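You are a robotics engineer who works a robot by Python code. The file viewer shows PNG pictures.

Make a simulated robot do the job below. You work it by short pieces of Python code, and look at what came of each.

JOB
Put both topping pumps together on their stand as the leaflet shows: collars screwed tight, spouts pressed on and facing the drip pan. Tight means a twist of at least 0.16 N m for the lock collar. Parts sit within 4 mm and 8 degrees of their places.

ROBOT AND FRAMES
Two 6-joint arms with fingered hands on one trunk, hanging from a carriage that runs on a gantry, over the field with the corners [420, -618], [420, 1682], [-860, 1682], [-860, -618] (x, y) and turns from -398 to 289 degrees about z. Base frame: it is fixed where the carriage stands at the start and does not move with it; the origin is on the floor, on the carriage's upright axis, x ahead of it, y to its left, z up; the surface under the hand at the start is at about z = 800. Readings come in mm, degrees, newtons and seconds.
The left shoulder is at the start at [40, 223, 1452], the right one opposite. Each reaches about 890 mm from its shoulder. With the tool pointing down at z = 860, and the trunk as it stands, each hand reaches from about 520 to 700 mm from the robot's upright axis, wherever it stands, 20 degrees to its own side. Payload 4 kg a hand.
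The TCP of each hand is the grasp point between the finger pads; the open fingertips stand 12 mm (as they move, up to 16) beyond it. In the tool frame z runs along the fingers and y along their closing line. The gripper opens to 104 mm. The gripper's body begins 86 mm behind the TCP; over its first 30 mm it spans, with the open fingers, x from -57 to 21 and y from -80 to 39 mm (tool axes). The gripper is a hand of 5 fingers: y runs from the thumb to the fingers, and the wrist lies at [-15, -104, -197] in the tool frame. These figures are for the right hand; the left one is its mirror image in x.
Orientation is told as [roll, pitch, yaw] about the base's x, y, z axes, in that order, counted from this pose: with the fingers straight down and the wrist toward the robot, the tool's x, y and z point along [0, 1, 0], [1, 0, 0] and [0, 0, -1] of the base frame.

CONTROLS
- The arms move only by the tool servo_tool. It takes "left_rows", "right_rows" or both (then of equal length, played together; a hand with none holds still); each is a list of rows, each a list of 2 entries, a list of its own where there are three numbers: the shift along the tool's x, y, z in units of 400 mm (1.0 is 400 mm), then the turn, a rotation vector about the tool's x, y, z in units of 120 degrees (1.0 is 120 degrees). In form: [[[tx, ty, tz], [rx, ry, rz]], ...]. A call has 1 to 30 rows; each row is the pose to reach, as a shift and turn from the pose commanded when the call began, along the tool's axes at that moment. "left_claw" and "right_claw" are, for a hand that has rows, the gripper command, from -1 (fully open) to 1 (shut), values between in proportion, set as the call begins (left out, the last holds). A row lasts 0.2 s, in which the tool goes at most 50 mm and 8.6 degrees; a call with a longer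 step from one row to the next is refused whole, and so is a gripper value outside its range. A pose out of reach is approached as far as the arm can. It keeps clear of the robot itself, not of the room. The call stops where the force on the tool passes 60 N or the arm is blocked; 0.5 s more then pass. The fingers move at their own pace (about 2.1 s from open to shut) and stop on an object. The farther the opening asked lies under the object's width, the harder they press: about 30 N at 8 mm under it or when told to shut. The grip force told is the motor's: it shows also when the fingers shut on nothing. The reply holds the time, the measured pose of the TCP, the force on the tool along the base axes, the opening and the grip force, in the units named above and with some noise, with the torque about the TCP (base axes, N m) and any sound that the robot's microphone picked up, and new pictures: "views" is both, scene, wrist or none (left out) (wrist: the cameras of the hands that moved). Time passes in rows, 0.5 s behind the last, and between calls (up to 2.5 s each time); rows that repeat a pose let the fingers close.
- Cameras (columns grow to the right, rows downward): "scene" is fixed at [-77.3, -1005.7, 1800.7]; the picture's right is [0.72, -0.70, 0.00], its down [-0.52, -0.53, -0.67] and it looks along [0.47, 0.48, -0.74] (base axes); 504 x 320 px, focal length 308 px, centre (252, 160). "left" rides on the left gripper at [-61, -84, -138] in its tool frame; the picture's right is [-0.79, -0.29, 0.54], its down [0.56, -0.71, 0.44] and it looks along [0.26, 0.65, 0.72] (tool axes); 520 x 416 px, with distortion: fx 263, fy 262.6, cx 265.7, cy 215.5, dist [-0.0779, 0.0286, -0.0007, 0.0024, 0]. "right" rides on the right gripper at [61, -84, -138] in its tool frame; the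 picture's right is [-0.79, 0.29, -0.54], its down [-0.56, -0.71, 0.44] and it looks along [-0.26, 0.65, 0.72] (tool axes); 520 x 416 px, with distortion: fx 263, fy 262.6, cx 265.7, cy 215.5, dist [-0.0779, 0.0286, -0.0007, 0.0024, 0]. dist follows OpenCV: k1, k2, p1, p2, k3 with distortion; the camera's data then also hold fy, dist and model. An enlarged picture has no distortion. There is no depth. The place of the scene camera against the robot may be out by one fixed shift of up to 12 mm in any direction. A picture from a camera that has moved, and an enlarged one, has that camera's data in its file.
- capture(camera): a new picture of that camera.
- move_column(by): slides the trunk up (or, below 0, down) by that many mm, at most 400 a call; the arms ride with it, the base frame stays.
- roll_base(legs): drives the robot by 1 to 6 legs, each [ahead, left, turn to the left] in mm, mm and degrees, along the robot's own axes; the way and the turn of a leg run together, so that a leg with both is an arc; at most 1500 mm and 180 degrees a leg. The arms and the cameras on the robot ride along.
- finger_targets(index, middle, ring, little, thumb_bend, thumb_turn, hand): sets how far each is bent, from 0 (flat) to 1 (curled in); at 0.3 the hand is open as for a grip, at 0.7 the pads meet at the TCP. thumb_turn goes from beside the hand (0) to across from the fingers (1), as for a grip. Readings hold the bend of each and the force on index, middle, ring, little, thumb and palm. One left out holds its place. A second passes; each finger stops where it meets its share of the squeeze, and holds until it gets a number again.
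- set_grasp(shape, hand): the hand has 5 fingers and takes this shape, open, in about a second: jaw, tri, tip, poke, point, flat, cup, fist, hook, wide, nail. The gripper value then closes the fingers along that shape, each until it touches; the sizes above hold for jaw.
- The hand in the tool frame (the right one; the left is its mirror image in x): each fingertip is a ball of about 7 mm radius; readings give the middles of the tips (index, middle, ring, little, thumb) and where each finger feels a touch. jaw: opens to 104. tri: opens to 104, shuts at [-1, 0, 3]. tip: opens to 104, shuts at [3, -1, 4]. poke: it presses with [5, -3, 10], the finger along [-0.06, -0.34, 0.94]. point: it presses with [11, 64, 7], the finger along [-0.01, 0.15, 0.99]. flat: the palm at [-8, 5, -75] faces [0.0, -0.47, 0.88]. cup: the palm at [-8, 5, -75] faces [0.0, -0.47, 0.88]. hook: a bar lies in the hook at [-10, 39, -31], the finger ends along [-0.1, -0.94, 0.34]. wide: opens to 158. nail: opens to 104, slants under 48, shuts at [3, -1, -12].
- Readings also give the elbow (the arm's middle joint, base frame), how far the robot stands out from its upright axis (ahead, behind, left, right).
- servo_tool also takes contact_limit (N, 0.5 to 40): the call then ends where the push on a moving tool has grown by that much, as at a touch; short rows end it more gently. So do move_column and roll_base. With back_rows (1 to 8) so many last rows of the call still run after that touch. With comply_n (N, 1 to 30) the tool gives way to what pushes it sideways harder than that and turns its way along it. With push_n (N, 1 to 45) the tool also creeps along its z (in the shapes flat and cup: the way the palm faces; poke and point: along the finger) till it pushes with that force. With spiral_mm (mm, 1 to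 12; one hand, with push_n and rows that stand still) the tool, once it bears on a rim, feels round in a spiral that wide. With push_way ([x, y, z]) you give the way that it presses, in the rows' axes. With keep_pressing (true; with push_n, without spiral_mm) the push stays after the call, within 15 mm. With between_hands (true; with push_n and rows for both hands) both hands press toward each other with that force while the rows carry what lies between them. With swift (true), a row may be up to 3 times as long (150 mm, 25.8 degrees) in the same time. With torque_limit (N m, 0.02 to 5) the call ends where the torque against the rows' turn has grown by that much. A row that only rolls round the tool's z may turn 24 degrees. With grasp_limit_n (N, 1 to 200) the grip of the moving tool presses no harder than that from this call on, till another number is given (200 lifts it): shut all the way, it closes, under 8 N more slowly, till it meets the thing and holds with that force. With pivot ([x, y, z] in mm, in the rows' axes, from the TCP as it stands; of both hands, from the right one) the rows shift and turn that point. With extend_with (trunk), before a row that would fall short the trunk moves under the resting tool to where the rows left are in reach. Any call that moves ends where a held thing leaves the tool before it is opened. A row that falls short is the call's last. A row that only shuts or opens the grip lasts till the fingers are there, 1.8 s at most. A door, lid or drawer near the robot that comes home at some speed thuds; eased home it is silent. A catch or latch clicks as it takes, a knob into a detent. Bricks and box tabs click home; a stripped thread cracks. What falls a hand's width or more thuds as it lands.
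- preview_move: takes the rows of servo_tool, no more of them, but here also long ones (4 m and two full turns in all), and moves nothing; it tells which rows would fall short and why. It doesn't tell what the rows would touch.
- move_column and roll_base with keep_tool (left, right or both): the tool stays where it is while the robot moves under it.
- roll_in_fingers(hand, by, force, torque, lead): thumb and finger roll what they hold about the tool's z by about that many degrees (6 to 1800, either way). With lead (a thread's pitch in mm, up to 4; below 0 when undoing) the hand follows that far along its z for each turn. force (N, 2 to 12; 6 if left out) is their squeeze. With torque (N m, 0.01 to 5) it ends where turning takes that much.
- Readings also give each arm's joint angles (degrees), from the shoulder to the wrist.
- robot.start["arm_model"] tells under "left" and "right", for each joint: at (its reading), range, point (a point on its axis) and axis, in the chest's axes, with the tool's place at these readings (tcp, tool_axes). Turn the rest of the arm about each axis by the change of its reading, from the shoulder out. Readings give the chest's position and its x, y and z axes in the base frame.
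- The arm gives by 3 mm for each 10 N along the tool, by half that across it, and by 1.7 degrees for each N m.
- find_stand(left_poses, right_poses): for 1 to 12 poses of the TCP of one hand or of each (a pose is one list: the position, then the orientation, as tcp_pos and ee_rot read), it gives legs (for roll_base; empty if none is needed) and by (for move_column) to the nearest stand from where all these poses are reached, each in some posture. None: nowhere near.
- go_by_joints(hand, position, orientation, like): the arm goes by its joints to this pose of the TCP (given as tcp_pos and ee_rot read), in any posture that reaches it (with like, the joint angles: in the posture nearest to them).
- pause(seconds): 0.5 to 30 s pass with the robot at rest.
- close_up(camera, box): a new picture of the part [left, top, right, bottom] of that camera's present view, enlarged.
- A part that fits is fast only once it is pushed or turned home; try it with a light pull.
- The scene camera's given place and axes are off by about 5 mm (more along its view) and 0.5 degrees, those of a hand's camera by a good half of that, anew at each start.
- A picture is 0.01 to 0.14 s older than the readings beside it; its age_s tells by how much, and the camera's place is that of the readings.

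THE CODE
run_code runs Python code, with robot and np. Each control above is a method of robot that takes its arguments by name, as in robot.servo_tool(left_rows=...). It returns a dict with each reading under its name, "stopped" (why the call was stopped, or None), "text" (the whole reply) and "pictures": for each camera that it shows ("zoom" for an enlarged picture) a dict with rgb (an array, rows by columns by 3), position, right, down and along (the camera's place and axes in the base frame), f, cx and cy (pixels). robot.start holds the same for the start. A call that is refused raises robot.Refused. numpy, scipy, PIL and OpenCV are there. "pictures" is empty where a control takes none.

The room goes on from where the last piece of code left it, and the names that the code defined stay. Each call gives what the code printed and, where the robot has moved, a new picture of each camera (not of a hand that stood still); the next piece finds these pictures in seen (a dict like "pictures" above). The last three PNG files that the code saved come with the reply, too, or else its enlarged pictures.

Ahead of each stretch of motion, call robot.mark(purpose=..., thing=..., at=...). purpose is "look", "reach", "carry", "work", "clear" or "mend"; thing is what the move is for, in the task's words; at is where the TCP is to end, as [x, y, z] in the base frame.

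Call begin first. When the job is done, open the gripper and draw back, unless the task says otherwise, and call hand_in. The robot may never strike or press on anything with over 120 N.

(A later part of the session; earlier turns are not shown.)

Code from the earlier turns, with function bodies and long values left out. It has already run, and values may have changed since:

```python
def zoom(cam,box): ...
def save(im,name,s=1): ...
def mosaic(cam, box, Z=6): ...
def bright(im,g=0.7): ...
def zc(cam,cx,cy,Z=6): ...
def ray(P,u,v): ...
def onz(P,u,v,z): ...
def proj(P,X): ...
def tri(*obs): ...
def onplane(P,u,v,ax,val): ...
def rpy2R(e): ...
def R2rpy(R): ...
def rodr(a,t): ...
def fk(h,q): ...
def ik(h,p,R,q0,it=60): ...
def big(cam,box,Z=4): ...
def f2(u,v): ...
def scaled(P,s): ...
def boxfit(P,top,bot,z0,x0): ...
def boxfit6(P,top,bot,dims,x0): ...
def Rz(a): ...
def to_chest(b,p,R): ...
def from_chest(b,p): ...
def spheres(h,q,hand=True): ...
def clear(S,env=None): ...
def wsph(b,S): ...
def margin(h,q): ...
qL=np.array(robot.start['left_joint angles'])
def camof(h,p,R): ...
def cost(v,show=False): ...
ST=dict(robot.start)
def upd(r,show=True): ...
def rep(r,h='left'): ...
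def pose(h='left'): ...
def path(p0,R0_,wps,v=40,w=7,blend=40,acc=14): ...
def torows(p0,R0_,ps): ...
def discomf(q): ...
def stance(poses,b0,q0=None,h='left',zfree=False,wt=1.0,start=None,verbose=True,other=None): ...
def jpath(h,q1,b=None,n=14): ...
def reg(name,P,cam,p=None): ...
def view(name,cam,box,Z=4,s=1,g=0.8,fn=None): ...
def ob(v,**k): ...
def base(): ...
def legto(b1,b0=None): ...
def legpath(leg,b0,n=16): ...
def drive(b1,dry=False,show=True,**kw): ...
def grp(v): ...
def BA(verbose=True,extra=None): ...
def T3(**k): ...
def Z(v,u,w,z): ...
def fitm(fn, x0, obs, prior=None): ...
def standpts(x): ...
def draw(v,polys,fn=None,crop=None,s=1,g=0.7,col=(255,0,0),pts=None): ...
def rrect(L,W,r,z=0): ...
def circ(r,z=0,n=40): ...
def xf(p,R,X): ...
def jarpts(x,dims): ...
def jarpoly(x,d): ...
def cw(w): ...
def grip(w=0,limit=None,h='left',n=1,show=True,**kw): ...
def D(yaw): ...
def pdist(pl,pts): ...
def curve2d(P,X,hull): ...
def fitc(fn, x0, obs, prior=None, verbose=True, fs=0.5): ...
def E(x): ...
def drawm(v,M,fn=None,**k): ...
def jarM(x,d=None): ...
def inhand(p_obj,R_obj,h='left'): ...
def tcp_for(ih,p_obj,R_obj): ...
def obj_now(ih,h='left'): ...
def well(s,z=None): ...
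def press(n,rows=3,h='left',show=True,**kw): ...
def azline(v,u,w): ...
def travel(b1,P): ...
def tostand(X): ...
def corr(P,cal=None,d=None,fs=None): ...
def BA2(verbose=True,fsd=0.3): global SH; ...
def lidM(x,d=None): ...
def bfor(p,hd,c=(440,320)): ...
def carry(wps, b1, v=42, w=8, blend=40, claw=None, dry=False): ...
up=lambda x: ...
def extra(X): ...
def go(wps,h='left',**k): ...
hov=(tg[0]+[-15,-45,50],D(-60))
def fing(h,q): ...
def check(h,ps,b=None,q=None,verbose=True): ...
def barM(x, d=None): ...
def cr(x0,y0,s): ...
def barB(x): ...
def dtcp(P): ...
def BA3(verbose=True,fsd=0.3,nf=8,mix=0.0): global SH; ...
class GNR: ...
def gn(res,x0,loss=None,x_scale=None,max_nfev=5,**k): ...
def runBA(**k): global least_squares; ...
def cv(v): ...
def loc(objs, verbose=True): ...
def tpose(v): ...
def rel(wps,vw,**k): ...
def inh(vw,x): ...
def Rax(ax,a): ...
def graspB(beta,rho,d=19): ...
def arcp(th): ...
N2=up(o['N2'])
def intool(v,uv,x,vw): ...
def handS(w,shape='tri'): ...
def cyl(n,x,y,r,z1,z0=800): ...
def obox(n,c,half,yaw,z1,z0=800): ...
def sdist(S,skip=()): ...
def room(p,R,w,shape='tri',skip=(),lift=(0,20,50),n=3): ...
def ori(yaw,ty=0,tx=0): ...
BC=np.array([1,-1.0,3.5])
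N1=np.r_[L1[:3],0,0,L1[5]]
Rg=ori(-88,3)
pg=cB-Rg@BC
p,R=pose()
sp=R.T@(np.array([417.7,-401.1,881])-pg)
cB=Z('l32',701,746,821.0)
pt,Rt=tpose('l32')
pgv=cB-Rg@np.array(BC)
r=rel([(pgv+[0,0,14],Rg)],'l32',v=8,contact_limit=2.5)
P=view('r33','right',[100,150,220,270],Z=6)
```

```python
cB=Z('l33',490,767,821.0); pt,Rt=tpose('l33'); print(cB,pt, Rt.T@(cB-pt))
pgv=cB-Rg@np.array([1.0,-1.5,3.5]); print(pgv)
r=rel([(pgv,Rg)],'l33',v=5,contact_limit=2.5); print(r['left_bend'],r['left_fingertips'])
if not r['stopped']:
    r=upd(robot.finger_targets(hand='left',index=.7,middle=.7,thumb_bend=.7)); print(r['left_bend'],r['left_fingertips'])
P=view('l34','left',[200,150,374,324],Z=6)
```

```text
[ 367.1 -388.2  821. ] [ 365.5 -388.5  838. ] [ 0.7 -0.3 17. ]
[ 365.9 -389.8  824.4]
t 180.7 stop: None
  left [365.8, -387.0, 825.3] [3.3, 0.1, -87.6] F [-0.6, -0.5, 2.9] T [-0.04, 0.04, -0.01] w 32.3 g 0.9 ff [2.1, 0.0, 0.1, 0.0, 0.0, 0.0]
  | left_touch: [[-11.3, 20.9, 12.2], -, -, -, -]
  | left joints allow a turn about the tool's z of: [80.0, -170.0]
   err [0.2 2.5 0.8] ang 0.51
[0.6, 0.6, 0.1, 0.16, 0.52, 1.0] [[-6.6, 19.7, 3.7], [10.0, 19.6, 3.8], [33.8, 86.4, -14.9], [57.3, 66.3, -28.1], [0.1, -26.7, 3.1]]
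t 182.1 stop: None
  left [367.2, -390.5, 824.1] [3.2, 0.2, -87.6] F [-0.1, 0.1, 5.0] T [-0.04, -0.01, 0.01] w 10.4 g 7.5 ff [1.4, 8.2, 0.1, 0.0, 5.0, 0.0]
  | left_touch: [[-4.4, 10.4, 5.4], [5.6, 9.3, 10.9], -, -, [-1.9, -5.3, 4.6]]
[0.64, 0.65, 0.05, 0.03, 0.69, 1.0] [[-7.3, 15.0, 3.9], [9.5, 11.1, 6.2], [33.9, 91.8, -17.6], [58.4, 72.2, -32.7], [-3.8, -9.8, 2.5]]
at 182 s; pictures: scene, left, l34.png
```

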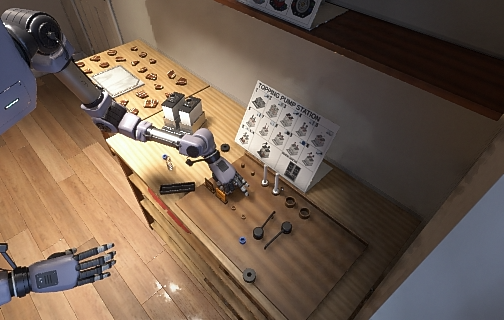

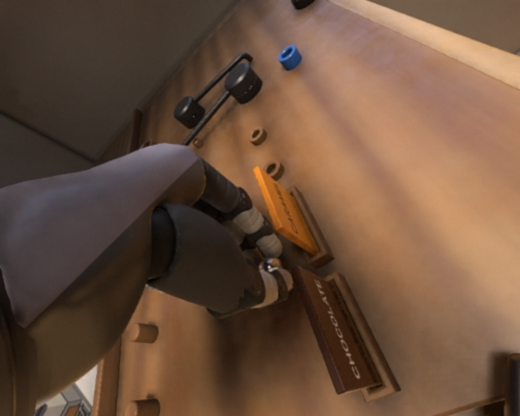

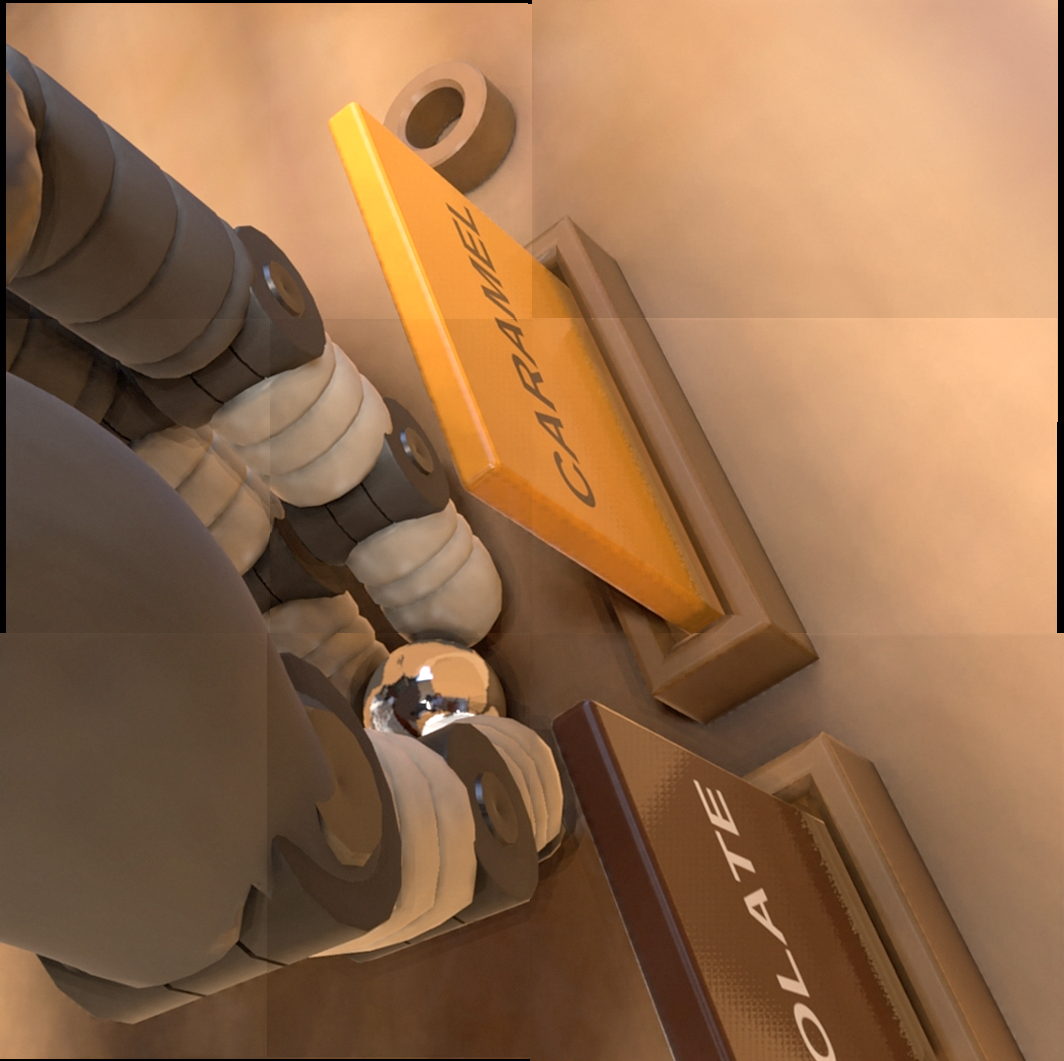

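```python
print(N1,N2)
tgt=np.array([N2[0],N2[1],958.5+10]); Rd=ori(-68)
robot.mark(purpose='carry',thing='first ball',at=[float(v) for v in tgt+[0,0,3]])
p,R=pose(); r=go([(p+[0,0,75],R)],v=22,acc=8); print(r['left_bend'],r['left_fingertips'])
P=view('l35','left',[225,215,312,302],Z=6,s=2)
b1=bfor(tgt,-62,(450,345)); print(b1, base())
```

```text
[489.5 106.5 939.9   0.    0.   22.2] [523.2  23.2 940.5   0.    0.   22.2]
t 184.3 stop: None
  left [367.8, -388.4, 898.6] [3.0, 0.4, -87.6] F [-0.8, -1.0, -0.8] T [-0.02, 0.02, 0.01] w 10.2 g 4.6 ff [2.1, 2.9, 0.0, 0.0, 4.5, 0.1]
  | left_touch: [[-4.3, 10.2, 5.3], [6.4, 8.1, 6.1], -, -, [-2.0, -5.6, 3.7]]
  | left joints allow a turn about the tool's z of: [140.0, -200.0]
   err [ 0.6  2.1 -0.5] ang 0.28
[0.64, 0.64, 0.05, 0.01, 0.69, 1.0] [[-7.3, 15.0, 3.9], [9.9, 11.7, 6.4], [33.9, 91.8, -17.6], [58.8, 75.1, -34.0], [-2.7, -9.7, 2.6]]
[   7.3  258.6  -62.  1453. ] [-154.2 -145.6  -62.3 1451.6]
at 184 s; pictures: scene, left, l35.png
```

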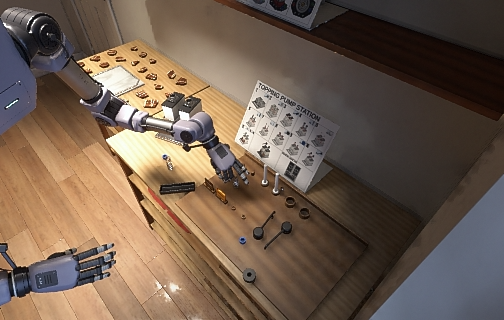

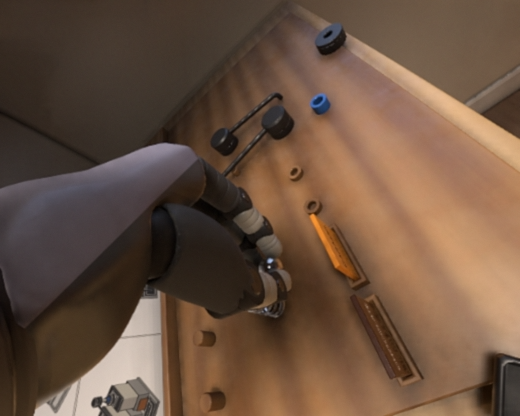

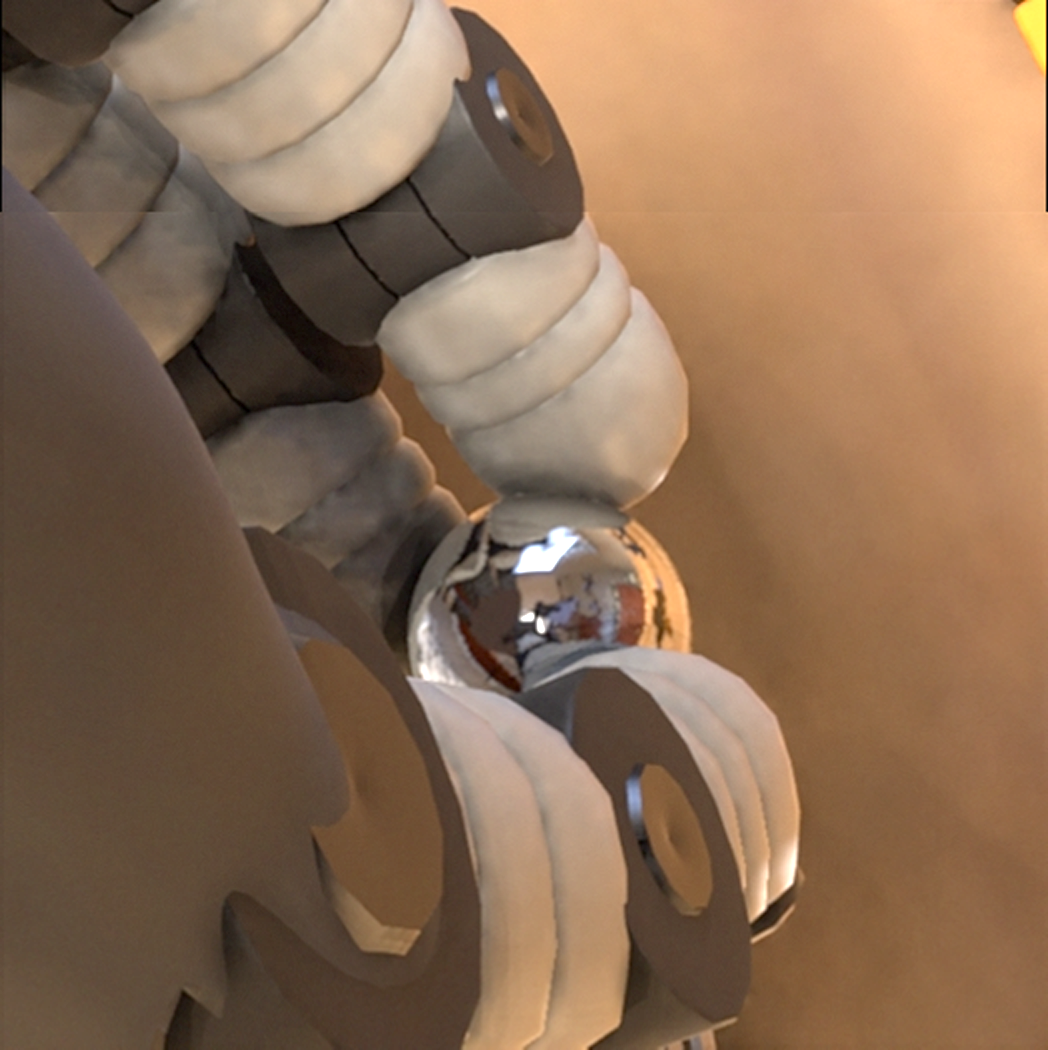

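```python
pt,Rt=tpose('l35')
for zt in (4,5,6): 
    X=Z('l35',551,642,pt[2]-zt); print(Rt.T@(X-pt))
hov=(tgt+[0,0,32],Rd)
T=travel(b1,hov); print(T[0],R2rpy(T[1]))
check('left',[hov],b1)
p,R=pose()
carry([(T[0],T[1])],b1,v=36,w=7)
print(ST['left_bend'],ST['left_fingertips'])
P=view('l36','left',[200,200,374,374],Z=6)
P=view('r36','right',[90,110,220,240],Z=6)
```

```text
Traceback (most recent call last):
  File "code105", line 1, in <module>
    pt,Rt=tpose('l35')
          ~~~~~^^^^^^^
  File "code73", line 45, in tpose
    P=V[v]; Q=corr(P,{P['cam']:np.zeros(6)},DV.get(grp(v),0.5*dtcp(P))); t,M=MOUNT[P['cam']]
                                                              ~~~~^^^
  File "code71", line 10, in dtcp
    p,R=P['pose']; t,Q=MOUNT[P['cam']]; M=P['_M']
                                          ~^^^^^^
KeyError: '_M'
at 184 s; pictures: none, as the robot has not moved
```

```python
_tp=tpose
def tpose(v):
    cv(v); return _tp(v)
pt,Rt=tpose('l35')
for zt in (4,5,6): 
    X=Z('l35',551,642,pt[2]-zt); print(Rt.T@(X-pt))
hov=(tgt+[0,0,32],Rd)
T=travel(b1,hov); print(T[0],R2rpy(T[1]))
check('left',[hov],b1)
p,R=pose()
carry([(T[0],T[1])],b1,v=36,w=7)
print(ST['left_bend'],ST['left_fingertips'])
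P=view('l36','left',[200,200,374,374],Z=6)
P=view('r36','right',[90,110,220,240],Z=6)
```

```text
[-0.3  1.7  4. ]
[0.1 2.3 5. ]
[0.6 2.9 6. ]
[ 360.4 -383.7 1000.5] [  0.    0.  -68.3]
check left n 1 ikerr 0.1 margin 29 dq 31 j2min 21 clear (85.0, 'neck2', 18) q [ -5.8  20.9   0.  114.9  19.9 -70.5   3.1]
   err [-1.9  1.1  1.6] ang 0.42
leg [-281.9  331.5    0.3] {'left': (28.0, 'neck2', 22), 'right': (251.0, 'table', 25)} ymin -146 tcp max x 521 end [ 521.1   24.2 1002.1]
t 188.5 stop: None
  left [526.8, 23.6, 1001.3] [-0.1, 0.0, -68.2] F [0.7, -0.1, -0.5] T [0.0, 0.01, 0.02] w 10.1 g 5.0 ff [2.1, 3.0, 0.0, 0.1, 4.5, 0.0]
  | left_touch: [[-4.4, 9.4, 4.2], [6.2, 8.3, 5.8], -, -, [-1.5, -4.9, 4.2]]
[0.64, 0.64, 0.05, 0.01, 0.69, 1.0] [[-7.3, 15.0, 3.9], [9.9, 11.7, 6.4], [33.9, 91.8, -17.6], [58.8, 75.1, -34.0], [-2.7, -9.7, 2.6]]
at 189 s; pictures: scene, right, left, l36.png, r36.png
```

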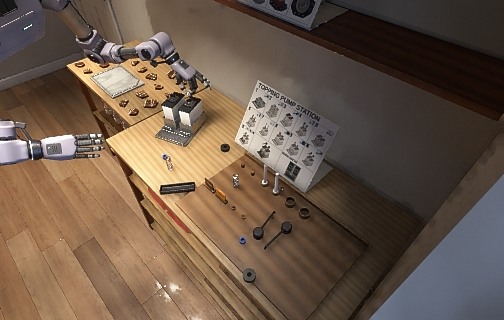

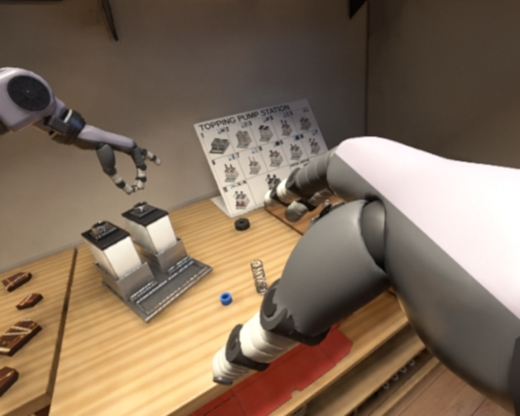

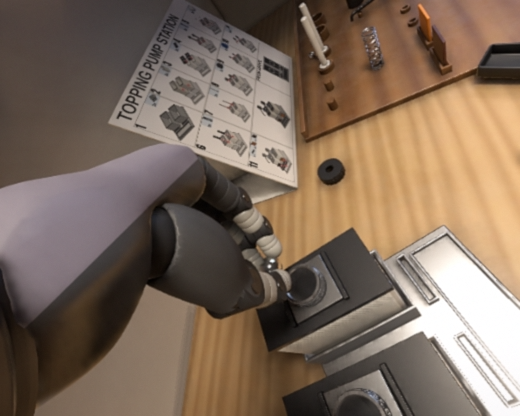

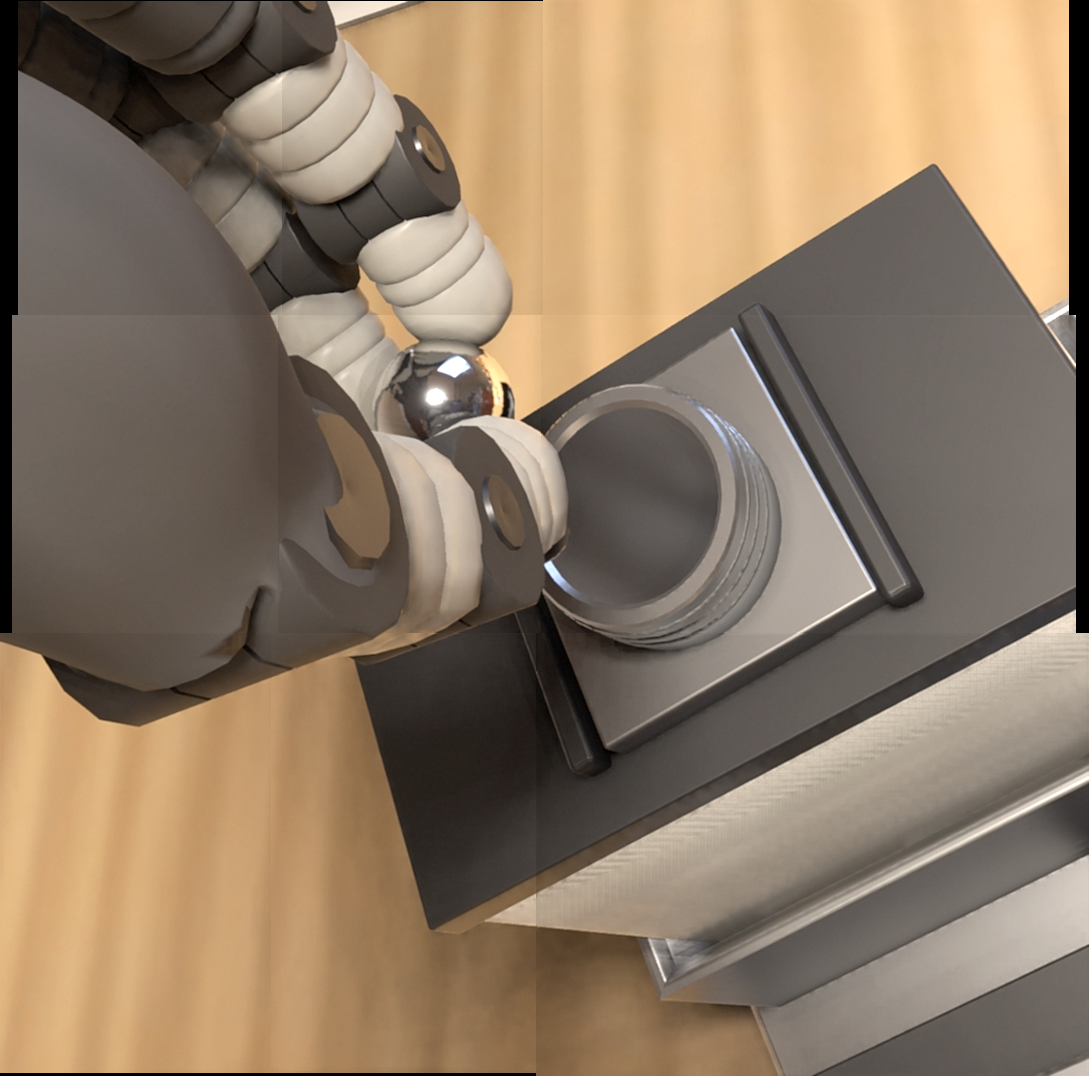

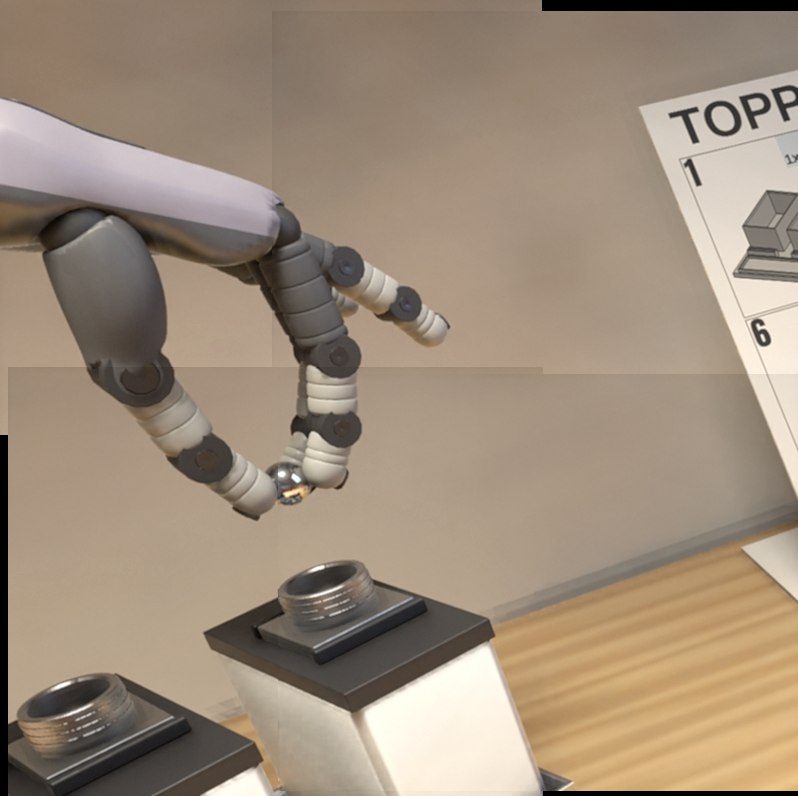

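```python
def neckM(x): 
    return dict(bore=circ(12.15)+x[:3], rim=circ(15.0)+x[:3], Pc=np.array([x[:3]]))
def ballM(x): return dict(Pc=np.array([x[:3]]))
o=loc(dict(neck=dict(fn=neckM,x=np.array([N2[0],N2[1],958.5]),sd=[3,3,0.7],obs=[('l36','bore',[(640,404),(720,495),(690,573),(610,607),(570,590),(580,422),(700,436)]),('r36','bore',[(286,592),(366,573),(330,565),(325,596)])]),
 ball=dict(fn=ballM,x=pose()[0]-[0,0,5],obs=[('l36','Pc',(446,412)),('r36','Pc',(290,483))])))
pt,Rt=tpose('l36'); print(pt,Rt.T@(o['ball']-pt))
drawm('l36',neckM(o['neck']),'a.png',crop=(300,250,950,800))
P=view('l36b','left',[346,200,520,416],Z=6)
P=view('r36b','right',[90,230,230,330],Z=6)
```

```text
big res neck l36 bore [0.8 0.1 0.  0.8 1.1 1.3 0.3]
   big res neck r36 bore [2.2 2.5 1.3 1.2]
neck [523.42, 22.36, 959.12] sd [0.88, 0.69, 0.69]
ball [527.75, 20.87, 996.41] sd [1.14, 0.76, 1.02]
[ 527.    23.1 1001.5] [-0.1  2.4  5.1]
at 189 s; pictures: a.png, l36b.png, r36b.png
```

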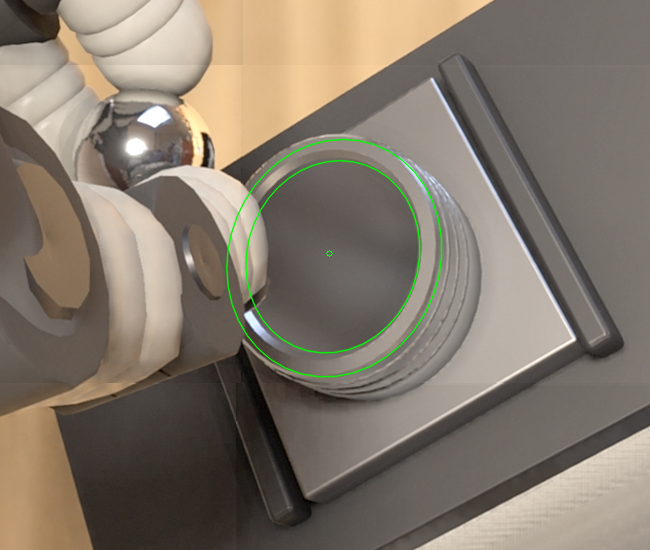

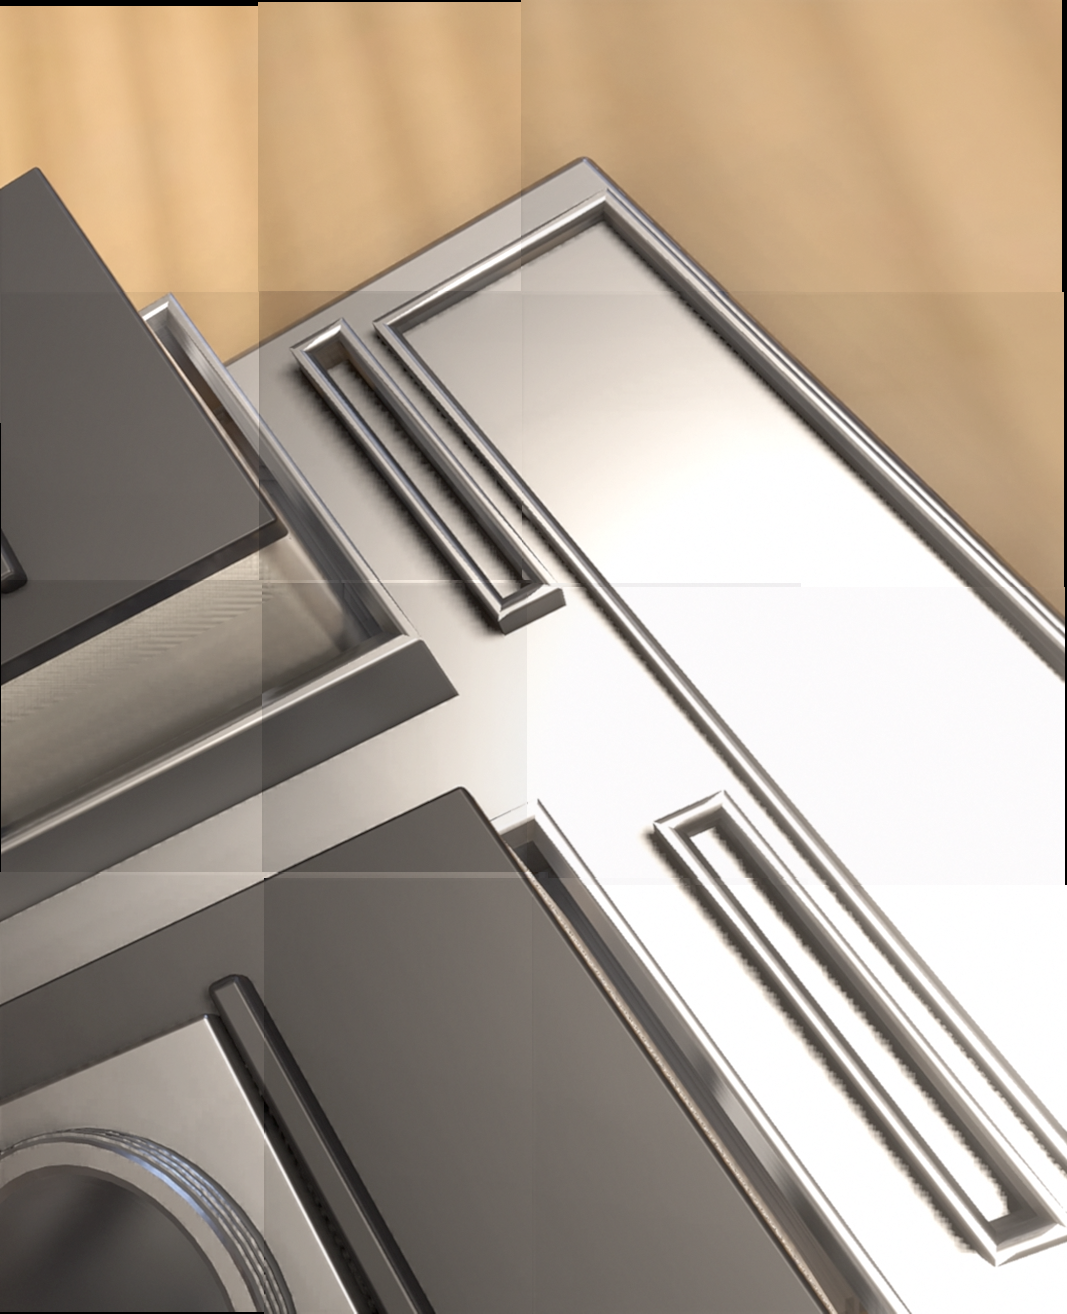

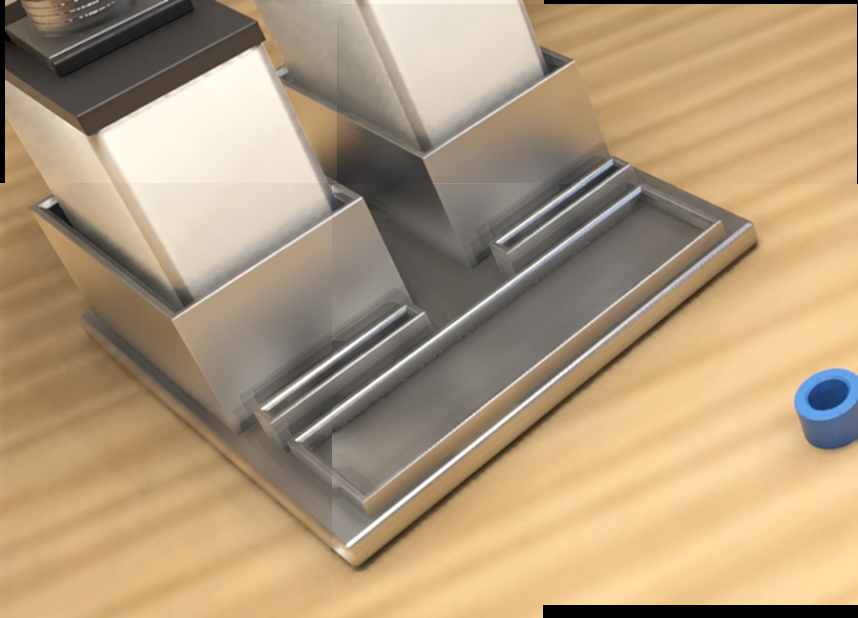

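```python
NK2=o['neck'].copy(); bt=np.array([0,2.4,5.1])
pd=NK2+[0,0,11.2]-Rd@bt
r=rel([(pd+[0,0,10],Rd),(pd,Rd)],'l36',v=8,contact_limit=2.5,blend=8)
P=view('l37','left',[225,215,345,335],Z=6,s=1.5)
P=view('r37','right',[110,165,170,225],Z=6,s=2)
```

```text
t 190.6 stop: None
  left [522.2, 25.6, 974.6] [-0.1, 0.0, -68.2] F [0.3, 0.2, -0.2] T [-0.01, 0.0, -0.01] w 10.1 g 4.6 ff [2.2, 3.1, 0.1, 0.0, 4.4, 0.0]
  | left_touch: [[-4.1, 10.7, 5.3], [5.5, 8.2, 5.4], -, -, [-2.2, -4.4, 3.8]]
  | left joints allow a turn about the tool's z of: [100.0, -130.0]
   err [-0.2  0.5 -0.6] ang 0.23
at 191 s; pictures: scene, left, l37.png, r37.png
```

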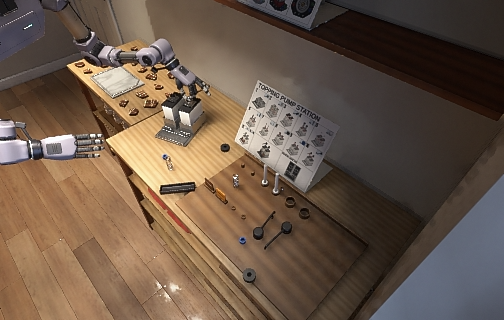

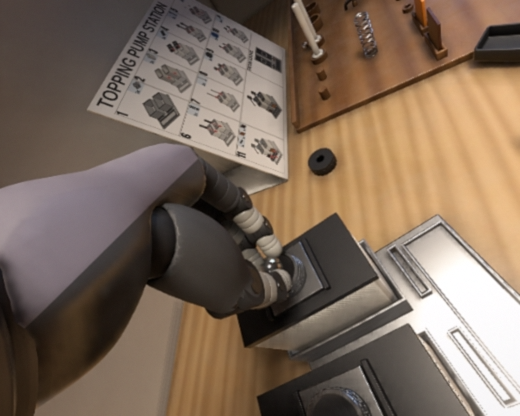

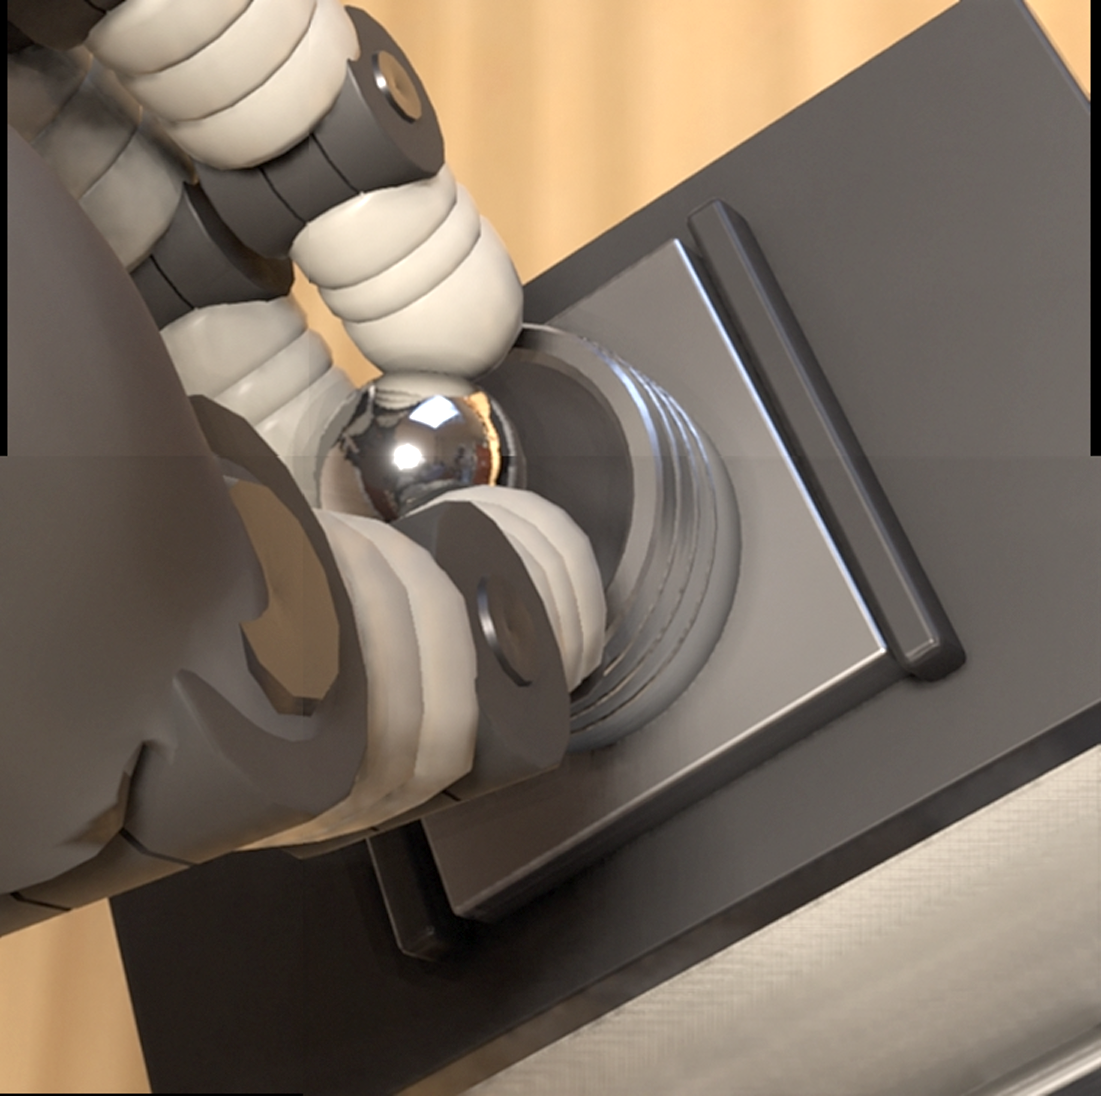

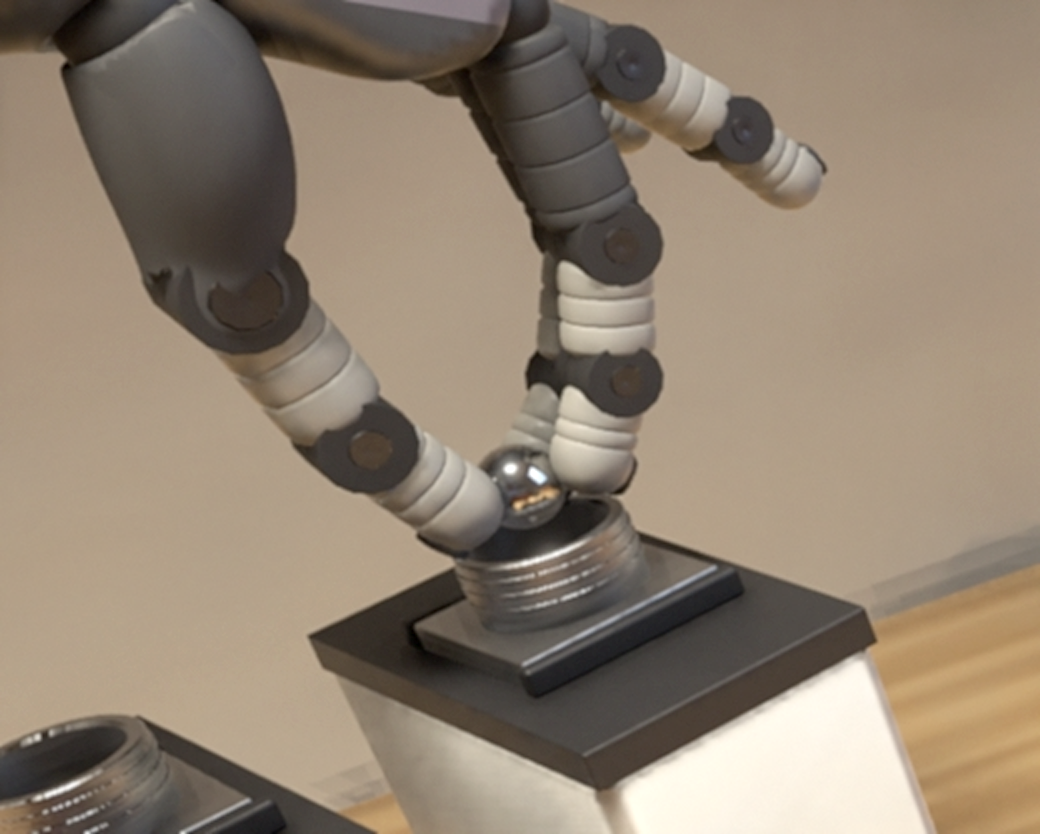

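```python
def flM(x):
    R=Rz(x[3]); M=neckM(x)
    for n,(a,b) in dict(Pfr=(-1,-1),Pfl=(-1,1),Pbl=(1,1),Pbr=(1,-1)).items(): M[n]=np.array([x[:3]+R@[a*20.0,b*20.0,-13.8]])
    return M
o=loc(dict(neck=dict(fn=flM,x=np.r_[NK2,22.3],sd=[3,3,0.7,3],obs=[('l37','bore',[(540,362),(600,400),(633,490),(622,560)]),('l37','Pfr',(678,239)),('l37','Pfl',(884,652)),('l37','Pbl',(457,914)),('r37','Pfr',(718,568)),('r37','Pfl',(524,670)),('r37','Pbl',(414,626))]),
 ball=dict(fn=ballM,x=pose()[0]-[0,0,5],obs=[('l37','Pc',(420,481)),('r37','Pc',(522,487))])))
d=o['ball']-o['neck'][:3]; print(d)
if np.hypot(*d[:2])<2:
    robot.mark(purpose='clear',thing='first ball',at=[523,25,1005])
    r=upd(robot.finger_targets(hand='left',index=.6,middle=.6,thumb_bend=.59)); print(r['left_bend'],r['left_fingertips'])
    P=view('l38','left',[225,215,345,335],Z=6,s=1.5)
```

```text
neck [522.12, 22.7, 959.13, 22.94] sd [0.86, 0.68, 0.57, 0.36]
ball [522.92, 22.58, 968.28] sd [1.01, 0.72, 0.76]
[ 0.8 -0.1  9.2]
t 191.8 stop: None
  left [520.6, 24.7, 976.3] [-0.1, 0.0, -68.2] F [0.4, -0.5, -0.4] T [-0.01, -0.02, 0.0] w 28.1 g 0.2 ff [0.0, 0.0, 0.0, 0.1, 0.0, 0.0]
  | heard: thud
[0.6, 0.59, 0.05, 0.0, 0.49, 1.0] [[-6.6, 19.3, 3.6], [10.5, 19.6, 3.2], [33.9, 91.8, -17.6], [58.8, 74.9, -35.1], [-0.2, -23.0, 2.6]]
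at 192 s; pictures: scene, left, l38.png
```

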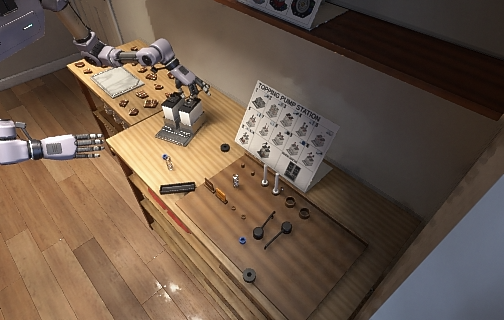

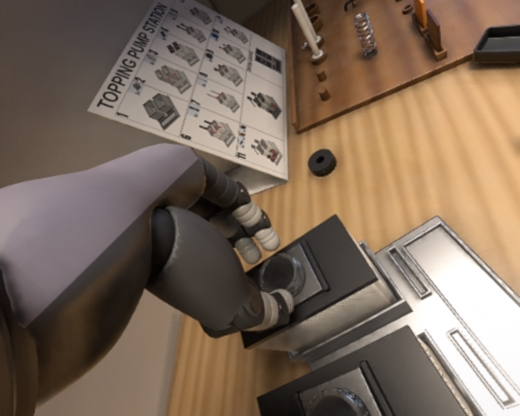

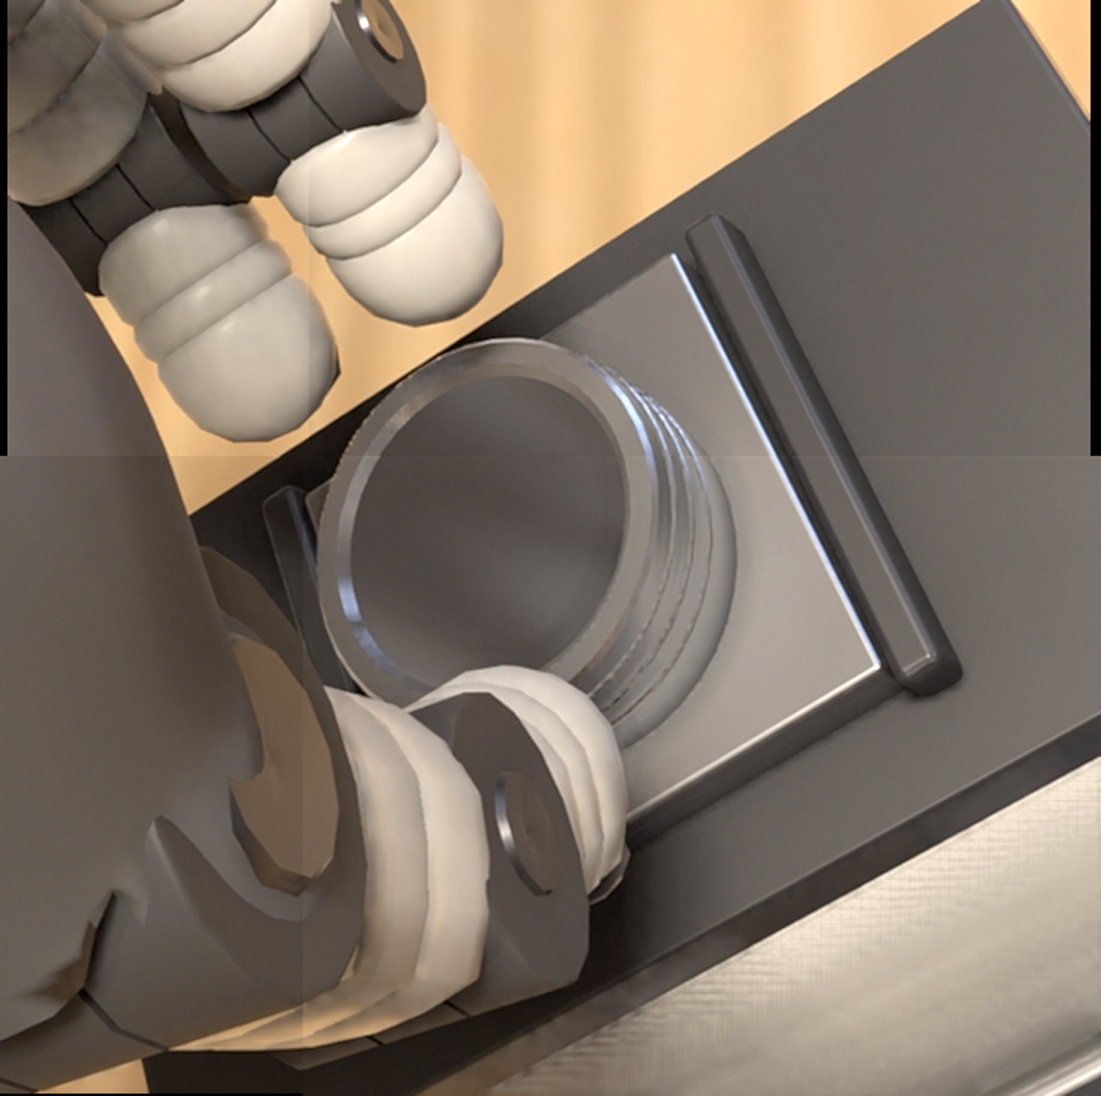

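```python
_hs=handS
def handS(w,shape='tri'):
    if shape!='trif': return _hs(w,shape)
    S=_hs(w,'tri'); keep=[s for s in S if not (s[0]>26 and s[2]>-90 and s[1]>-12 and s[3]<=10.01)]
    out=list(keep)
    for a,b in [([30,13,-82],[33.9,91.8,-17.6]),([49,8,-88],[58.8,75,-35])]:
        for t in np.linspace(0,1,10): out.append(np.r_[np.array(a)+(np.array(b)-np.array(a))*t+[0,0,-5*np.sin(np.pi*t)],10-2.5*t])
    return np.array(out)
cB2=np.array([537.9,-542,821.0])
for yaw in (-85,-92,-100,-108,-115):
    for ty in (0,-5,-10):
        R=ori(yaw,ty); p=cB2-R@np.array([1,-1,3.5])+[0,0,1]
        print(yaw,ty,room(p,R,30,'trif',lift=(0,20,50,80,110)),'|',room(p,R,30,'tri',lift=(0,20,50,80,110),n=2))
```

```text
-85 0 [(-0.2, 'rod2'), (3.2, 'h2'), (7.3, 'rail')] | [(-0.2, 'rod2'), (3.2, 'h2')]
-85 -5 [(3.2, 'h2'), (6.4, 'rail'), (8.0, 'rod2')] | [(3.2, 'h2'), (6.4, 'rail')]
-85 -10 [(3.2, 'h2'), (4.1, 'leaflet'), (5.2, 'rail')] | [(3.2, 'h2'), (5.3, 'rail')]
-92 0 [(-0.2, 'rod2'), (5.6, 'h2'), (8.1, 'rail')] | [(-0.2, 'rod2'), (5.6, 'h2')]
-92 -5 [(5.2, 'rail'), (5.6, 'h2'), (8.4, 'rod2')] | [(5.6, 'h2'), (8.4, 'rod2')]
-92 -10 [(2.1, 'rail'), (5.7, 'h2'), (9.9, 'bh1')] | [(5.7, 'h2'), (8.6, 'rail')]
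-100 0 [(0.0, 'rod2'), (8.3, 'h2'), (8.6, 'bh1')] | [(0.0, 'rod2'), (8.3, 'h2')]
-100 -5 [(8.2, 'rail'), (8.3, 'h2'), (8.8, 'rod2')] | [(8.3, 'h2'), (8.8, 'rod2')]
-100 -10 [(4.8, 'rail'), (8.3, 'h2'), (9.3, 'bh1')] | [(8.3, 'h2'), (9.3, 'bh1')]
-108 0 [(0.4, 'rod2'), (5.6, 'h2'), (9.8, 'bh1')] | [(0.4, 'rod2'), (5.6, 'h2')]
-108 -5 [(5.6, 'h2'), (9.1, 'rod2'), (9.8, 'bh1')] | [(5.6, 'h2'), (9.1, 'rod2')]
-108 -10 [(5.7, 'h2'), (9.9, 'bh1'), (9.9, 'rail')] | [(5.7, 'h2'), (9.9, 'bh1')]
-115 0 [(0.9, 'rod2'), (2.9, 'h2'), (9.0, 'rail')] | [(0.9, 'rod2'), (2.9, 'h2')]
-115 -5 [(2.9, 'h2'), (8.2, 'rail'), (8.8, 'rod2')] | [(2.9, 'h2'), (8.2, 'rail')]
-115 -10 [(3.0, 'h2'), (7.2, 'rail'), (10.5, 'bh1')] | [(3.0, 'h2'), (7.2, 'rail')]
at 192 s; pictures: none, as the robot has not moved
```

```python
Rg=ori(-101,-6); pg=cB2-Rg@np.array([1,-1,3.5])+[0,0,1]
robot.mark(purpose='reach',thing='second ball',at=[float(v) for v in pg])
b1=bfor(pg,-68,(450,345)); print(b1)
hov=(np.array([pg[0],pg[1],998]),Rg)
check('left',[hov,(pg,Rg)],b1,q=qL)
T=travel(b1,hov); print(T[0],R2rpy(T[1]))
p,R=pose()
carry([(p+[0,0,16],R),T],b1,v=30,w=7,blend=12)
P=view('l39','left',[200,170,400,370],Z=5)
P=view('r39','right',[90,130,220,260],Z=6)
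```

```text
[  48.6 -254.9  -68.  1453. ]
check left n 2 ikerr 0.1 margin 36 dq 33 j2min 20 clear (8.0, 'leaf1', 9) q [  4.4  20.1   0.   74.9  52.  -56.6 -48.4]
[526.6  25.2 998. ] [ -6.    0.  -94.8]
   err [1.  0.6 0. ] ang 0.53
leg [ 482.1 -183.    -6.2] {'left': (6.0, 'bracket', 13), 'right': (249.0, 'table', 25)} ymin -255 tcp max x 541 end [ 538.2 -542.4  998. ]
Traceback (most recent call last):
  File "code111", line 8, in <module>
    carry([(p+[0,0,16],R),T],b1,v=30,w=7,blend=12)
    ~~~~~^^^^^^^^^^^^^^^^^^^^^^^^^^^^^^^^^^^^^^^^^
  File "code54", line 6, in carry
    if not dry: drive(b1,show=False); rep(ST)
                ~~~~~^^^^^^^^^^^^^^^
  File "code23", line 28, in drive
    if min(c[0] for c in cl.values())<15: raise Exception('unsafe drive')
                                          ^^^^^^^^^^^^^^^^^^^^^^^^^^^^^^^
Exception: unsafe drive
at 194 s; pictures: scene, left
```

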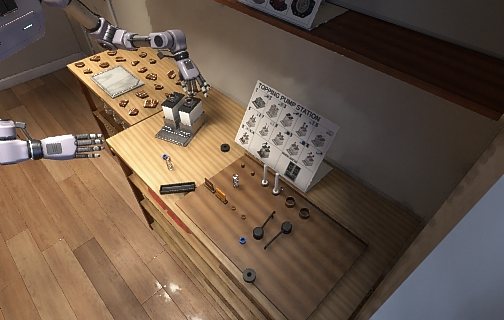

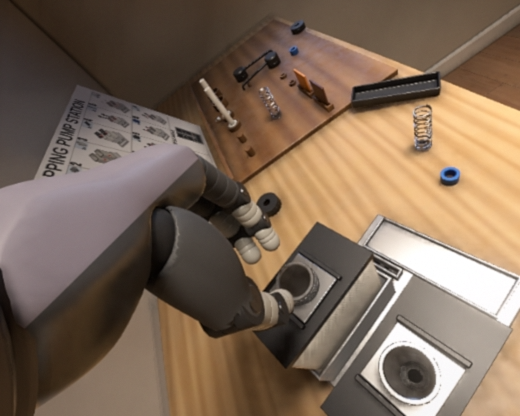

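```python
S=spheres('left',ST['left_joint angles']); print(wsph(base(),S)[13])
for hd,c in [(-68,(450,345)),(-68,(470,380)),(-62,(460,390)),(-62,(480,380)),(-74,(470,390))]:
    bb=bfor(pg,hd,c); print(hd,c); drive(bb,dry=True); check('left',[hov,(pg,Rg)],bb,q=ST['left_joint angles'])
P=view('l39','left',[340,260,520,416],Z=5)
P=view('l39b','left',[330,50,490,200],Z=6)
```

```text
[ 569.8  127.  1194.3   58. ]
-68 (450, 345)
leg [ 482.1 -183.    -6.2] {'left': (6.0, 'bracket', 13), 'right': (249.0, 'table', 25)} ymin -255 tcp max x 541 end [ 538.2 -542.4  998. ]
check left n 2 ikerr 0.1 margin 36 dq 33 j2min 20 clear (8.0, 'leaf1', 9) q [  4.4  20.1   0.   74.9  52.  -56.6 -48.4]
-68 (470, 380)
leg [ 460.3 -216.9   -6.2] {'left': (20.0, 'bracket', 13), 'right': (251.0, 'table', 25)} ymin -249 tcp max x 528 end [ 498.3 -537.   998. ]
check left n 2 ikerr 0.1 margin 43 dq 35 j2min 23 clear (8.0, 'leaf1', 9) q [ 10.5  22.8   0.   65.5  56.9 -56.9 -54.1]
-62 (460, 390)
leg [ 495.1 -301.8   -0.2] {'left': (27.0, 'bracket', 13), 'right': (241.0, 'sill', 30)} ymin -320 tcp max x 528 end [ 493.7 -554.6  998. ]
check left n 2 ikerr 0.0 margin 43 dq 36 j2min 25 clear (8.0, 'leaf1', 9) q [ 11.5  24.6   0.   63.1  61.  -60.5 -61.8]
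-62 (480, 380)
leg [ 475.1 -291.8   -0.2] {'left': (27.0, 'bracket', 13), 'right': (251.0, 'table', 25)} ymin -297 tcp max x 528 end [ 493.2 -532.2  998. ]
check left n 2 ikerr 0.0 margin 40 dq 38 j2min 23 clear (8.0, 'leaf1', 9) q [ 15.5  22.5   0.   59.   58.8 -60.6 -62.5]
-74 (470, 390)
leg [ 433.4 -151.3  -12.2] {'left': (14.0, 'bracket', 13), 'right': (251.0, 'table', 25)} ymin -199 tcp max x 530 end [ 489.5 -535.7  998. ]
check left n 2 ikerr 0.1 margin 42 dq 35 j2min 23 clear (8.0, 'leaf1', 9) q [  8.8  23.3   0.   67.1  55.3 -53.4 -47.8]
at 194 s; pictures: l39.png, l39b.png
```

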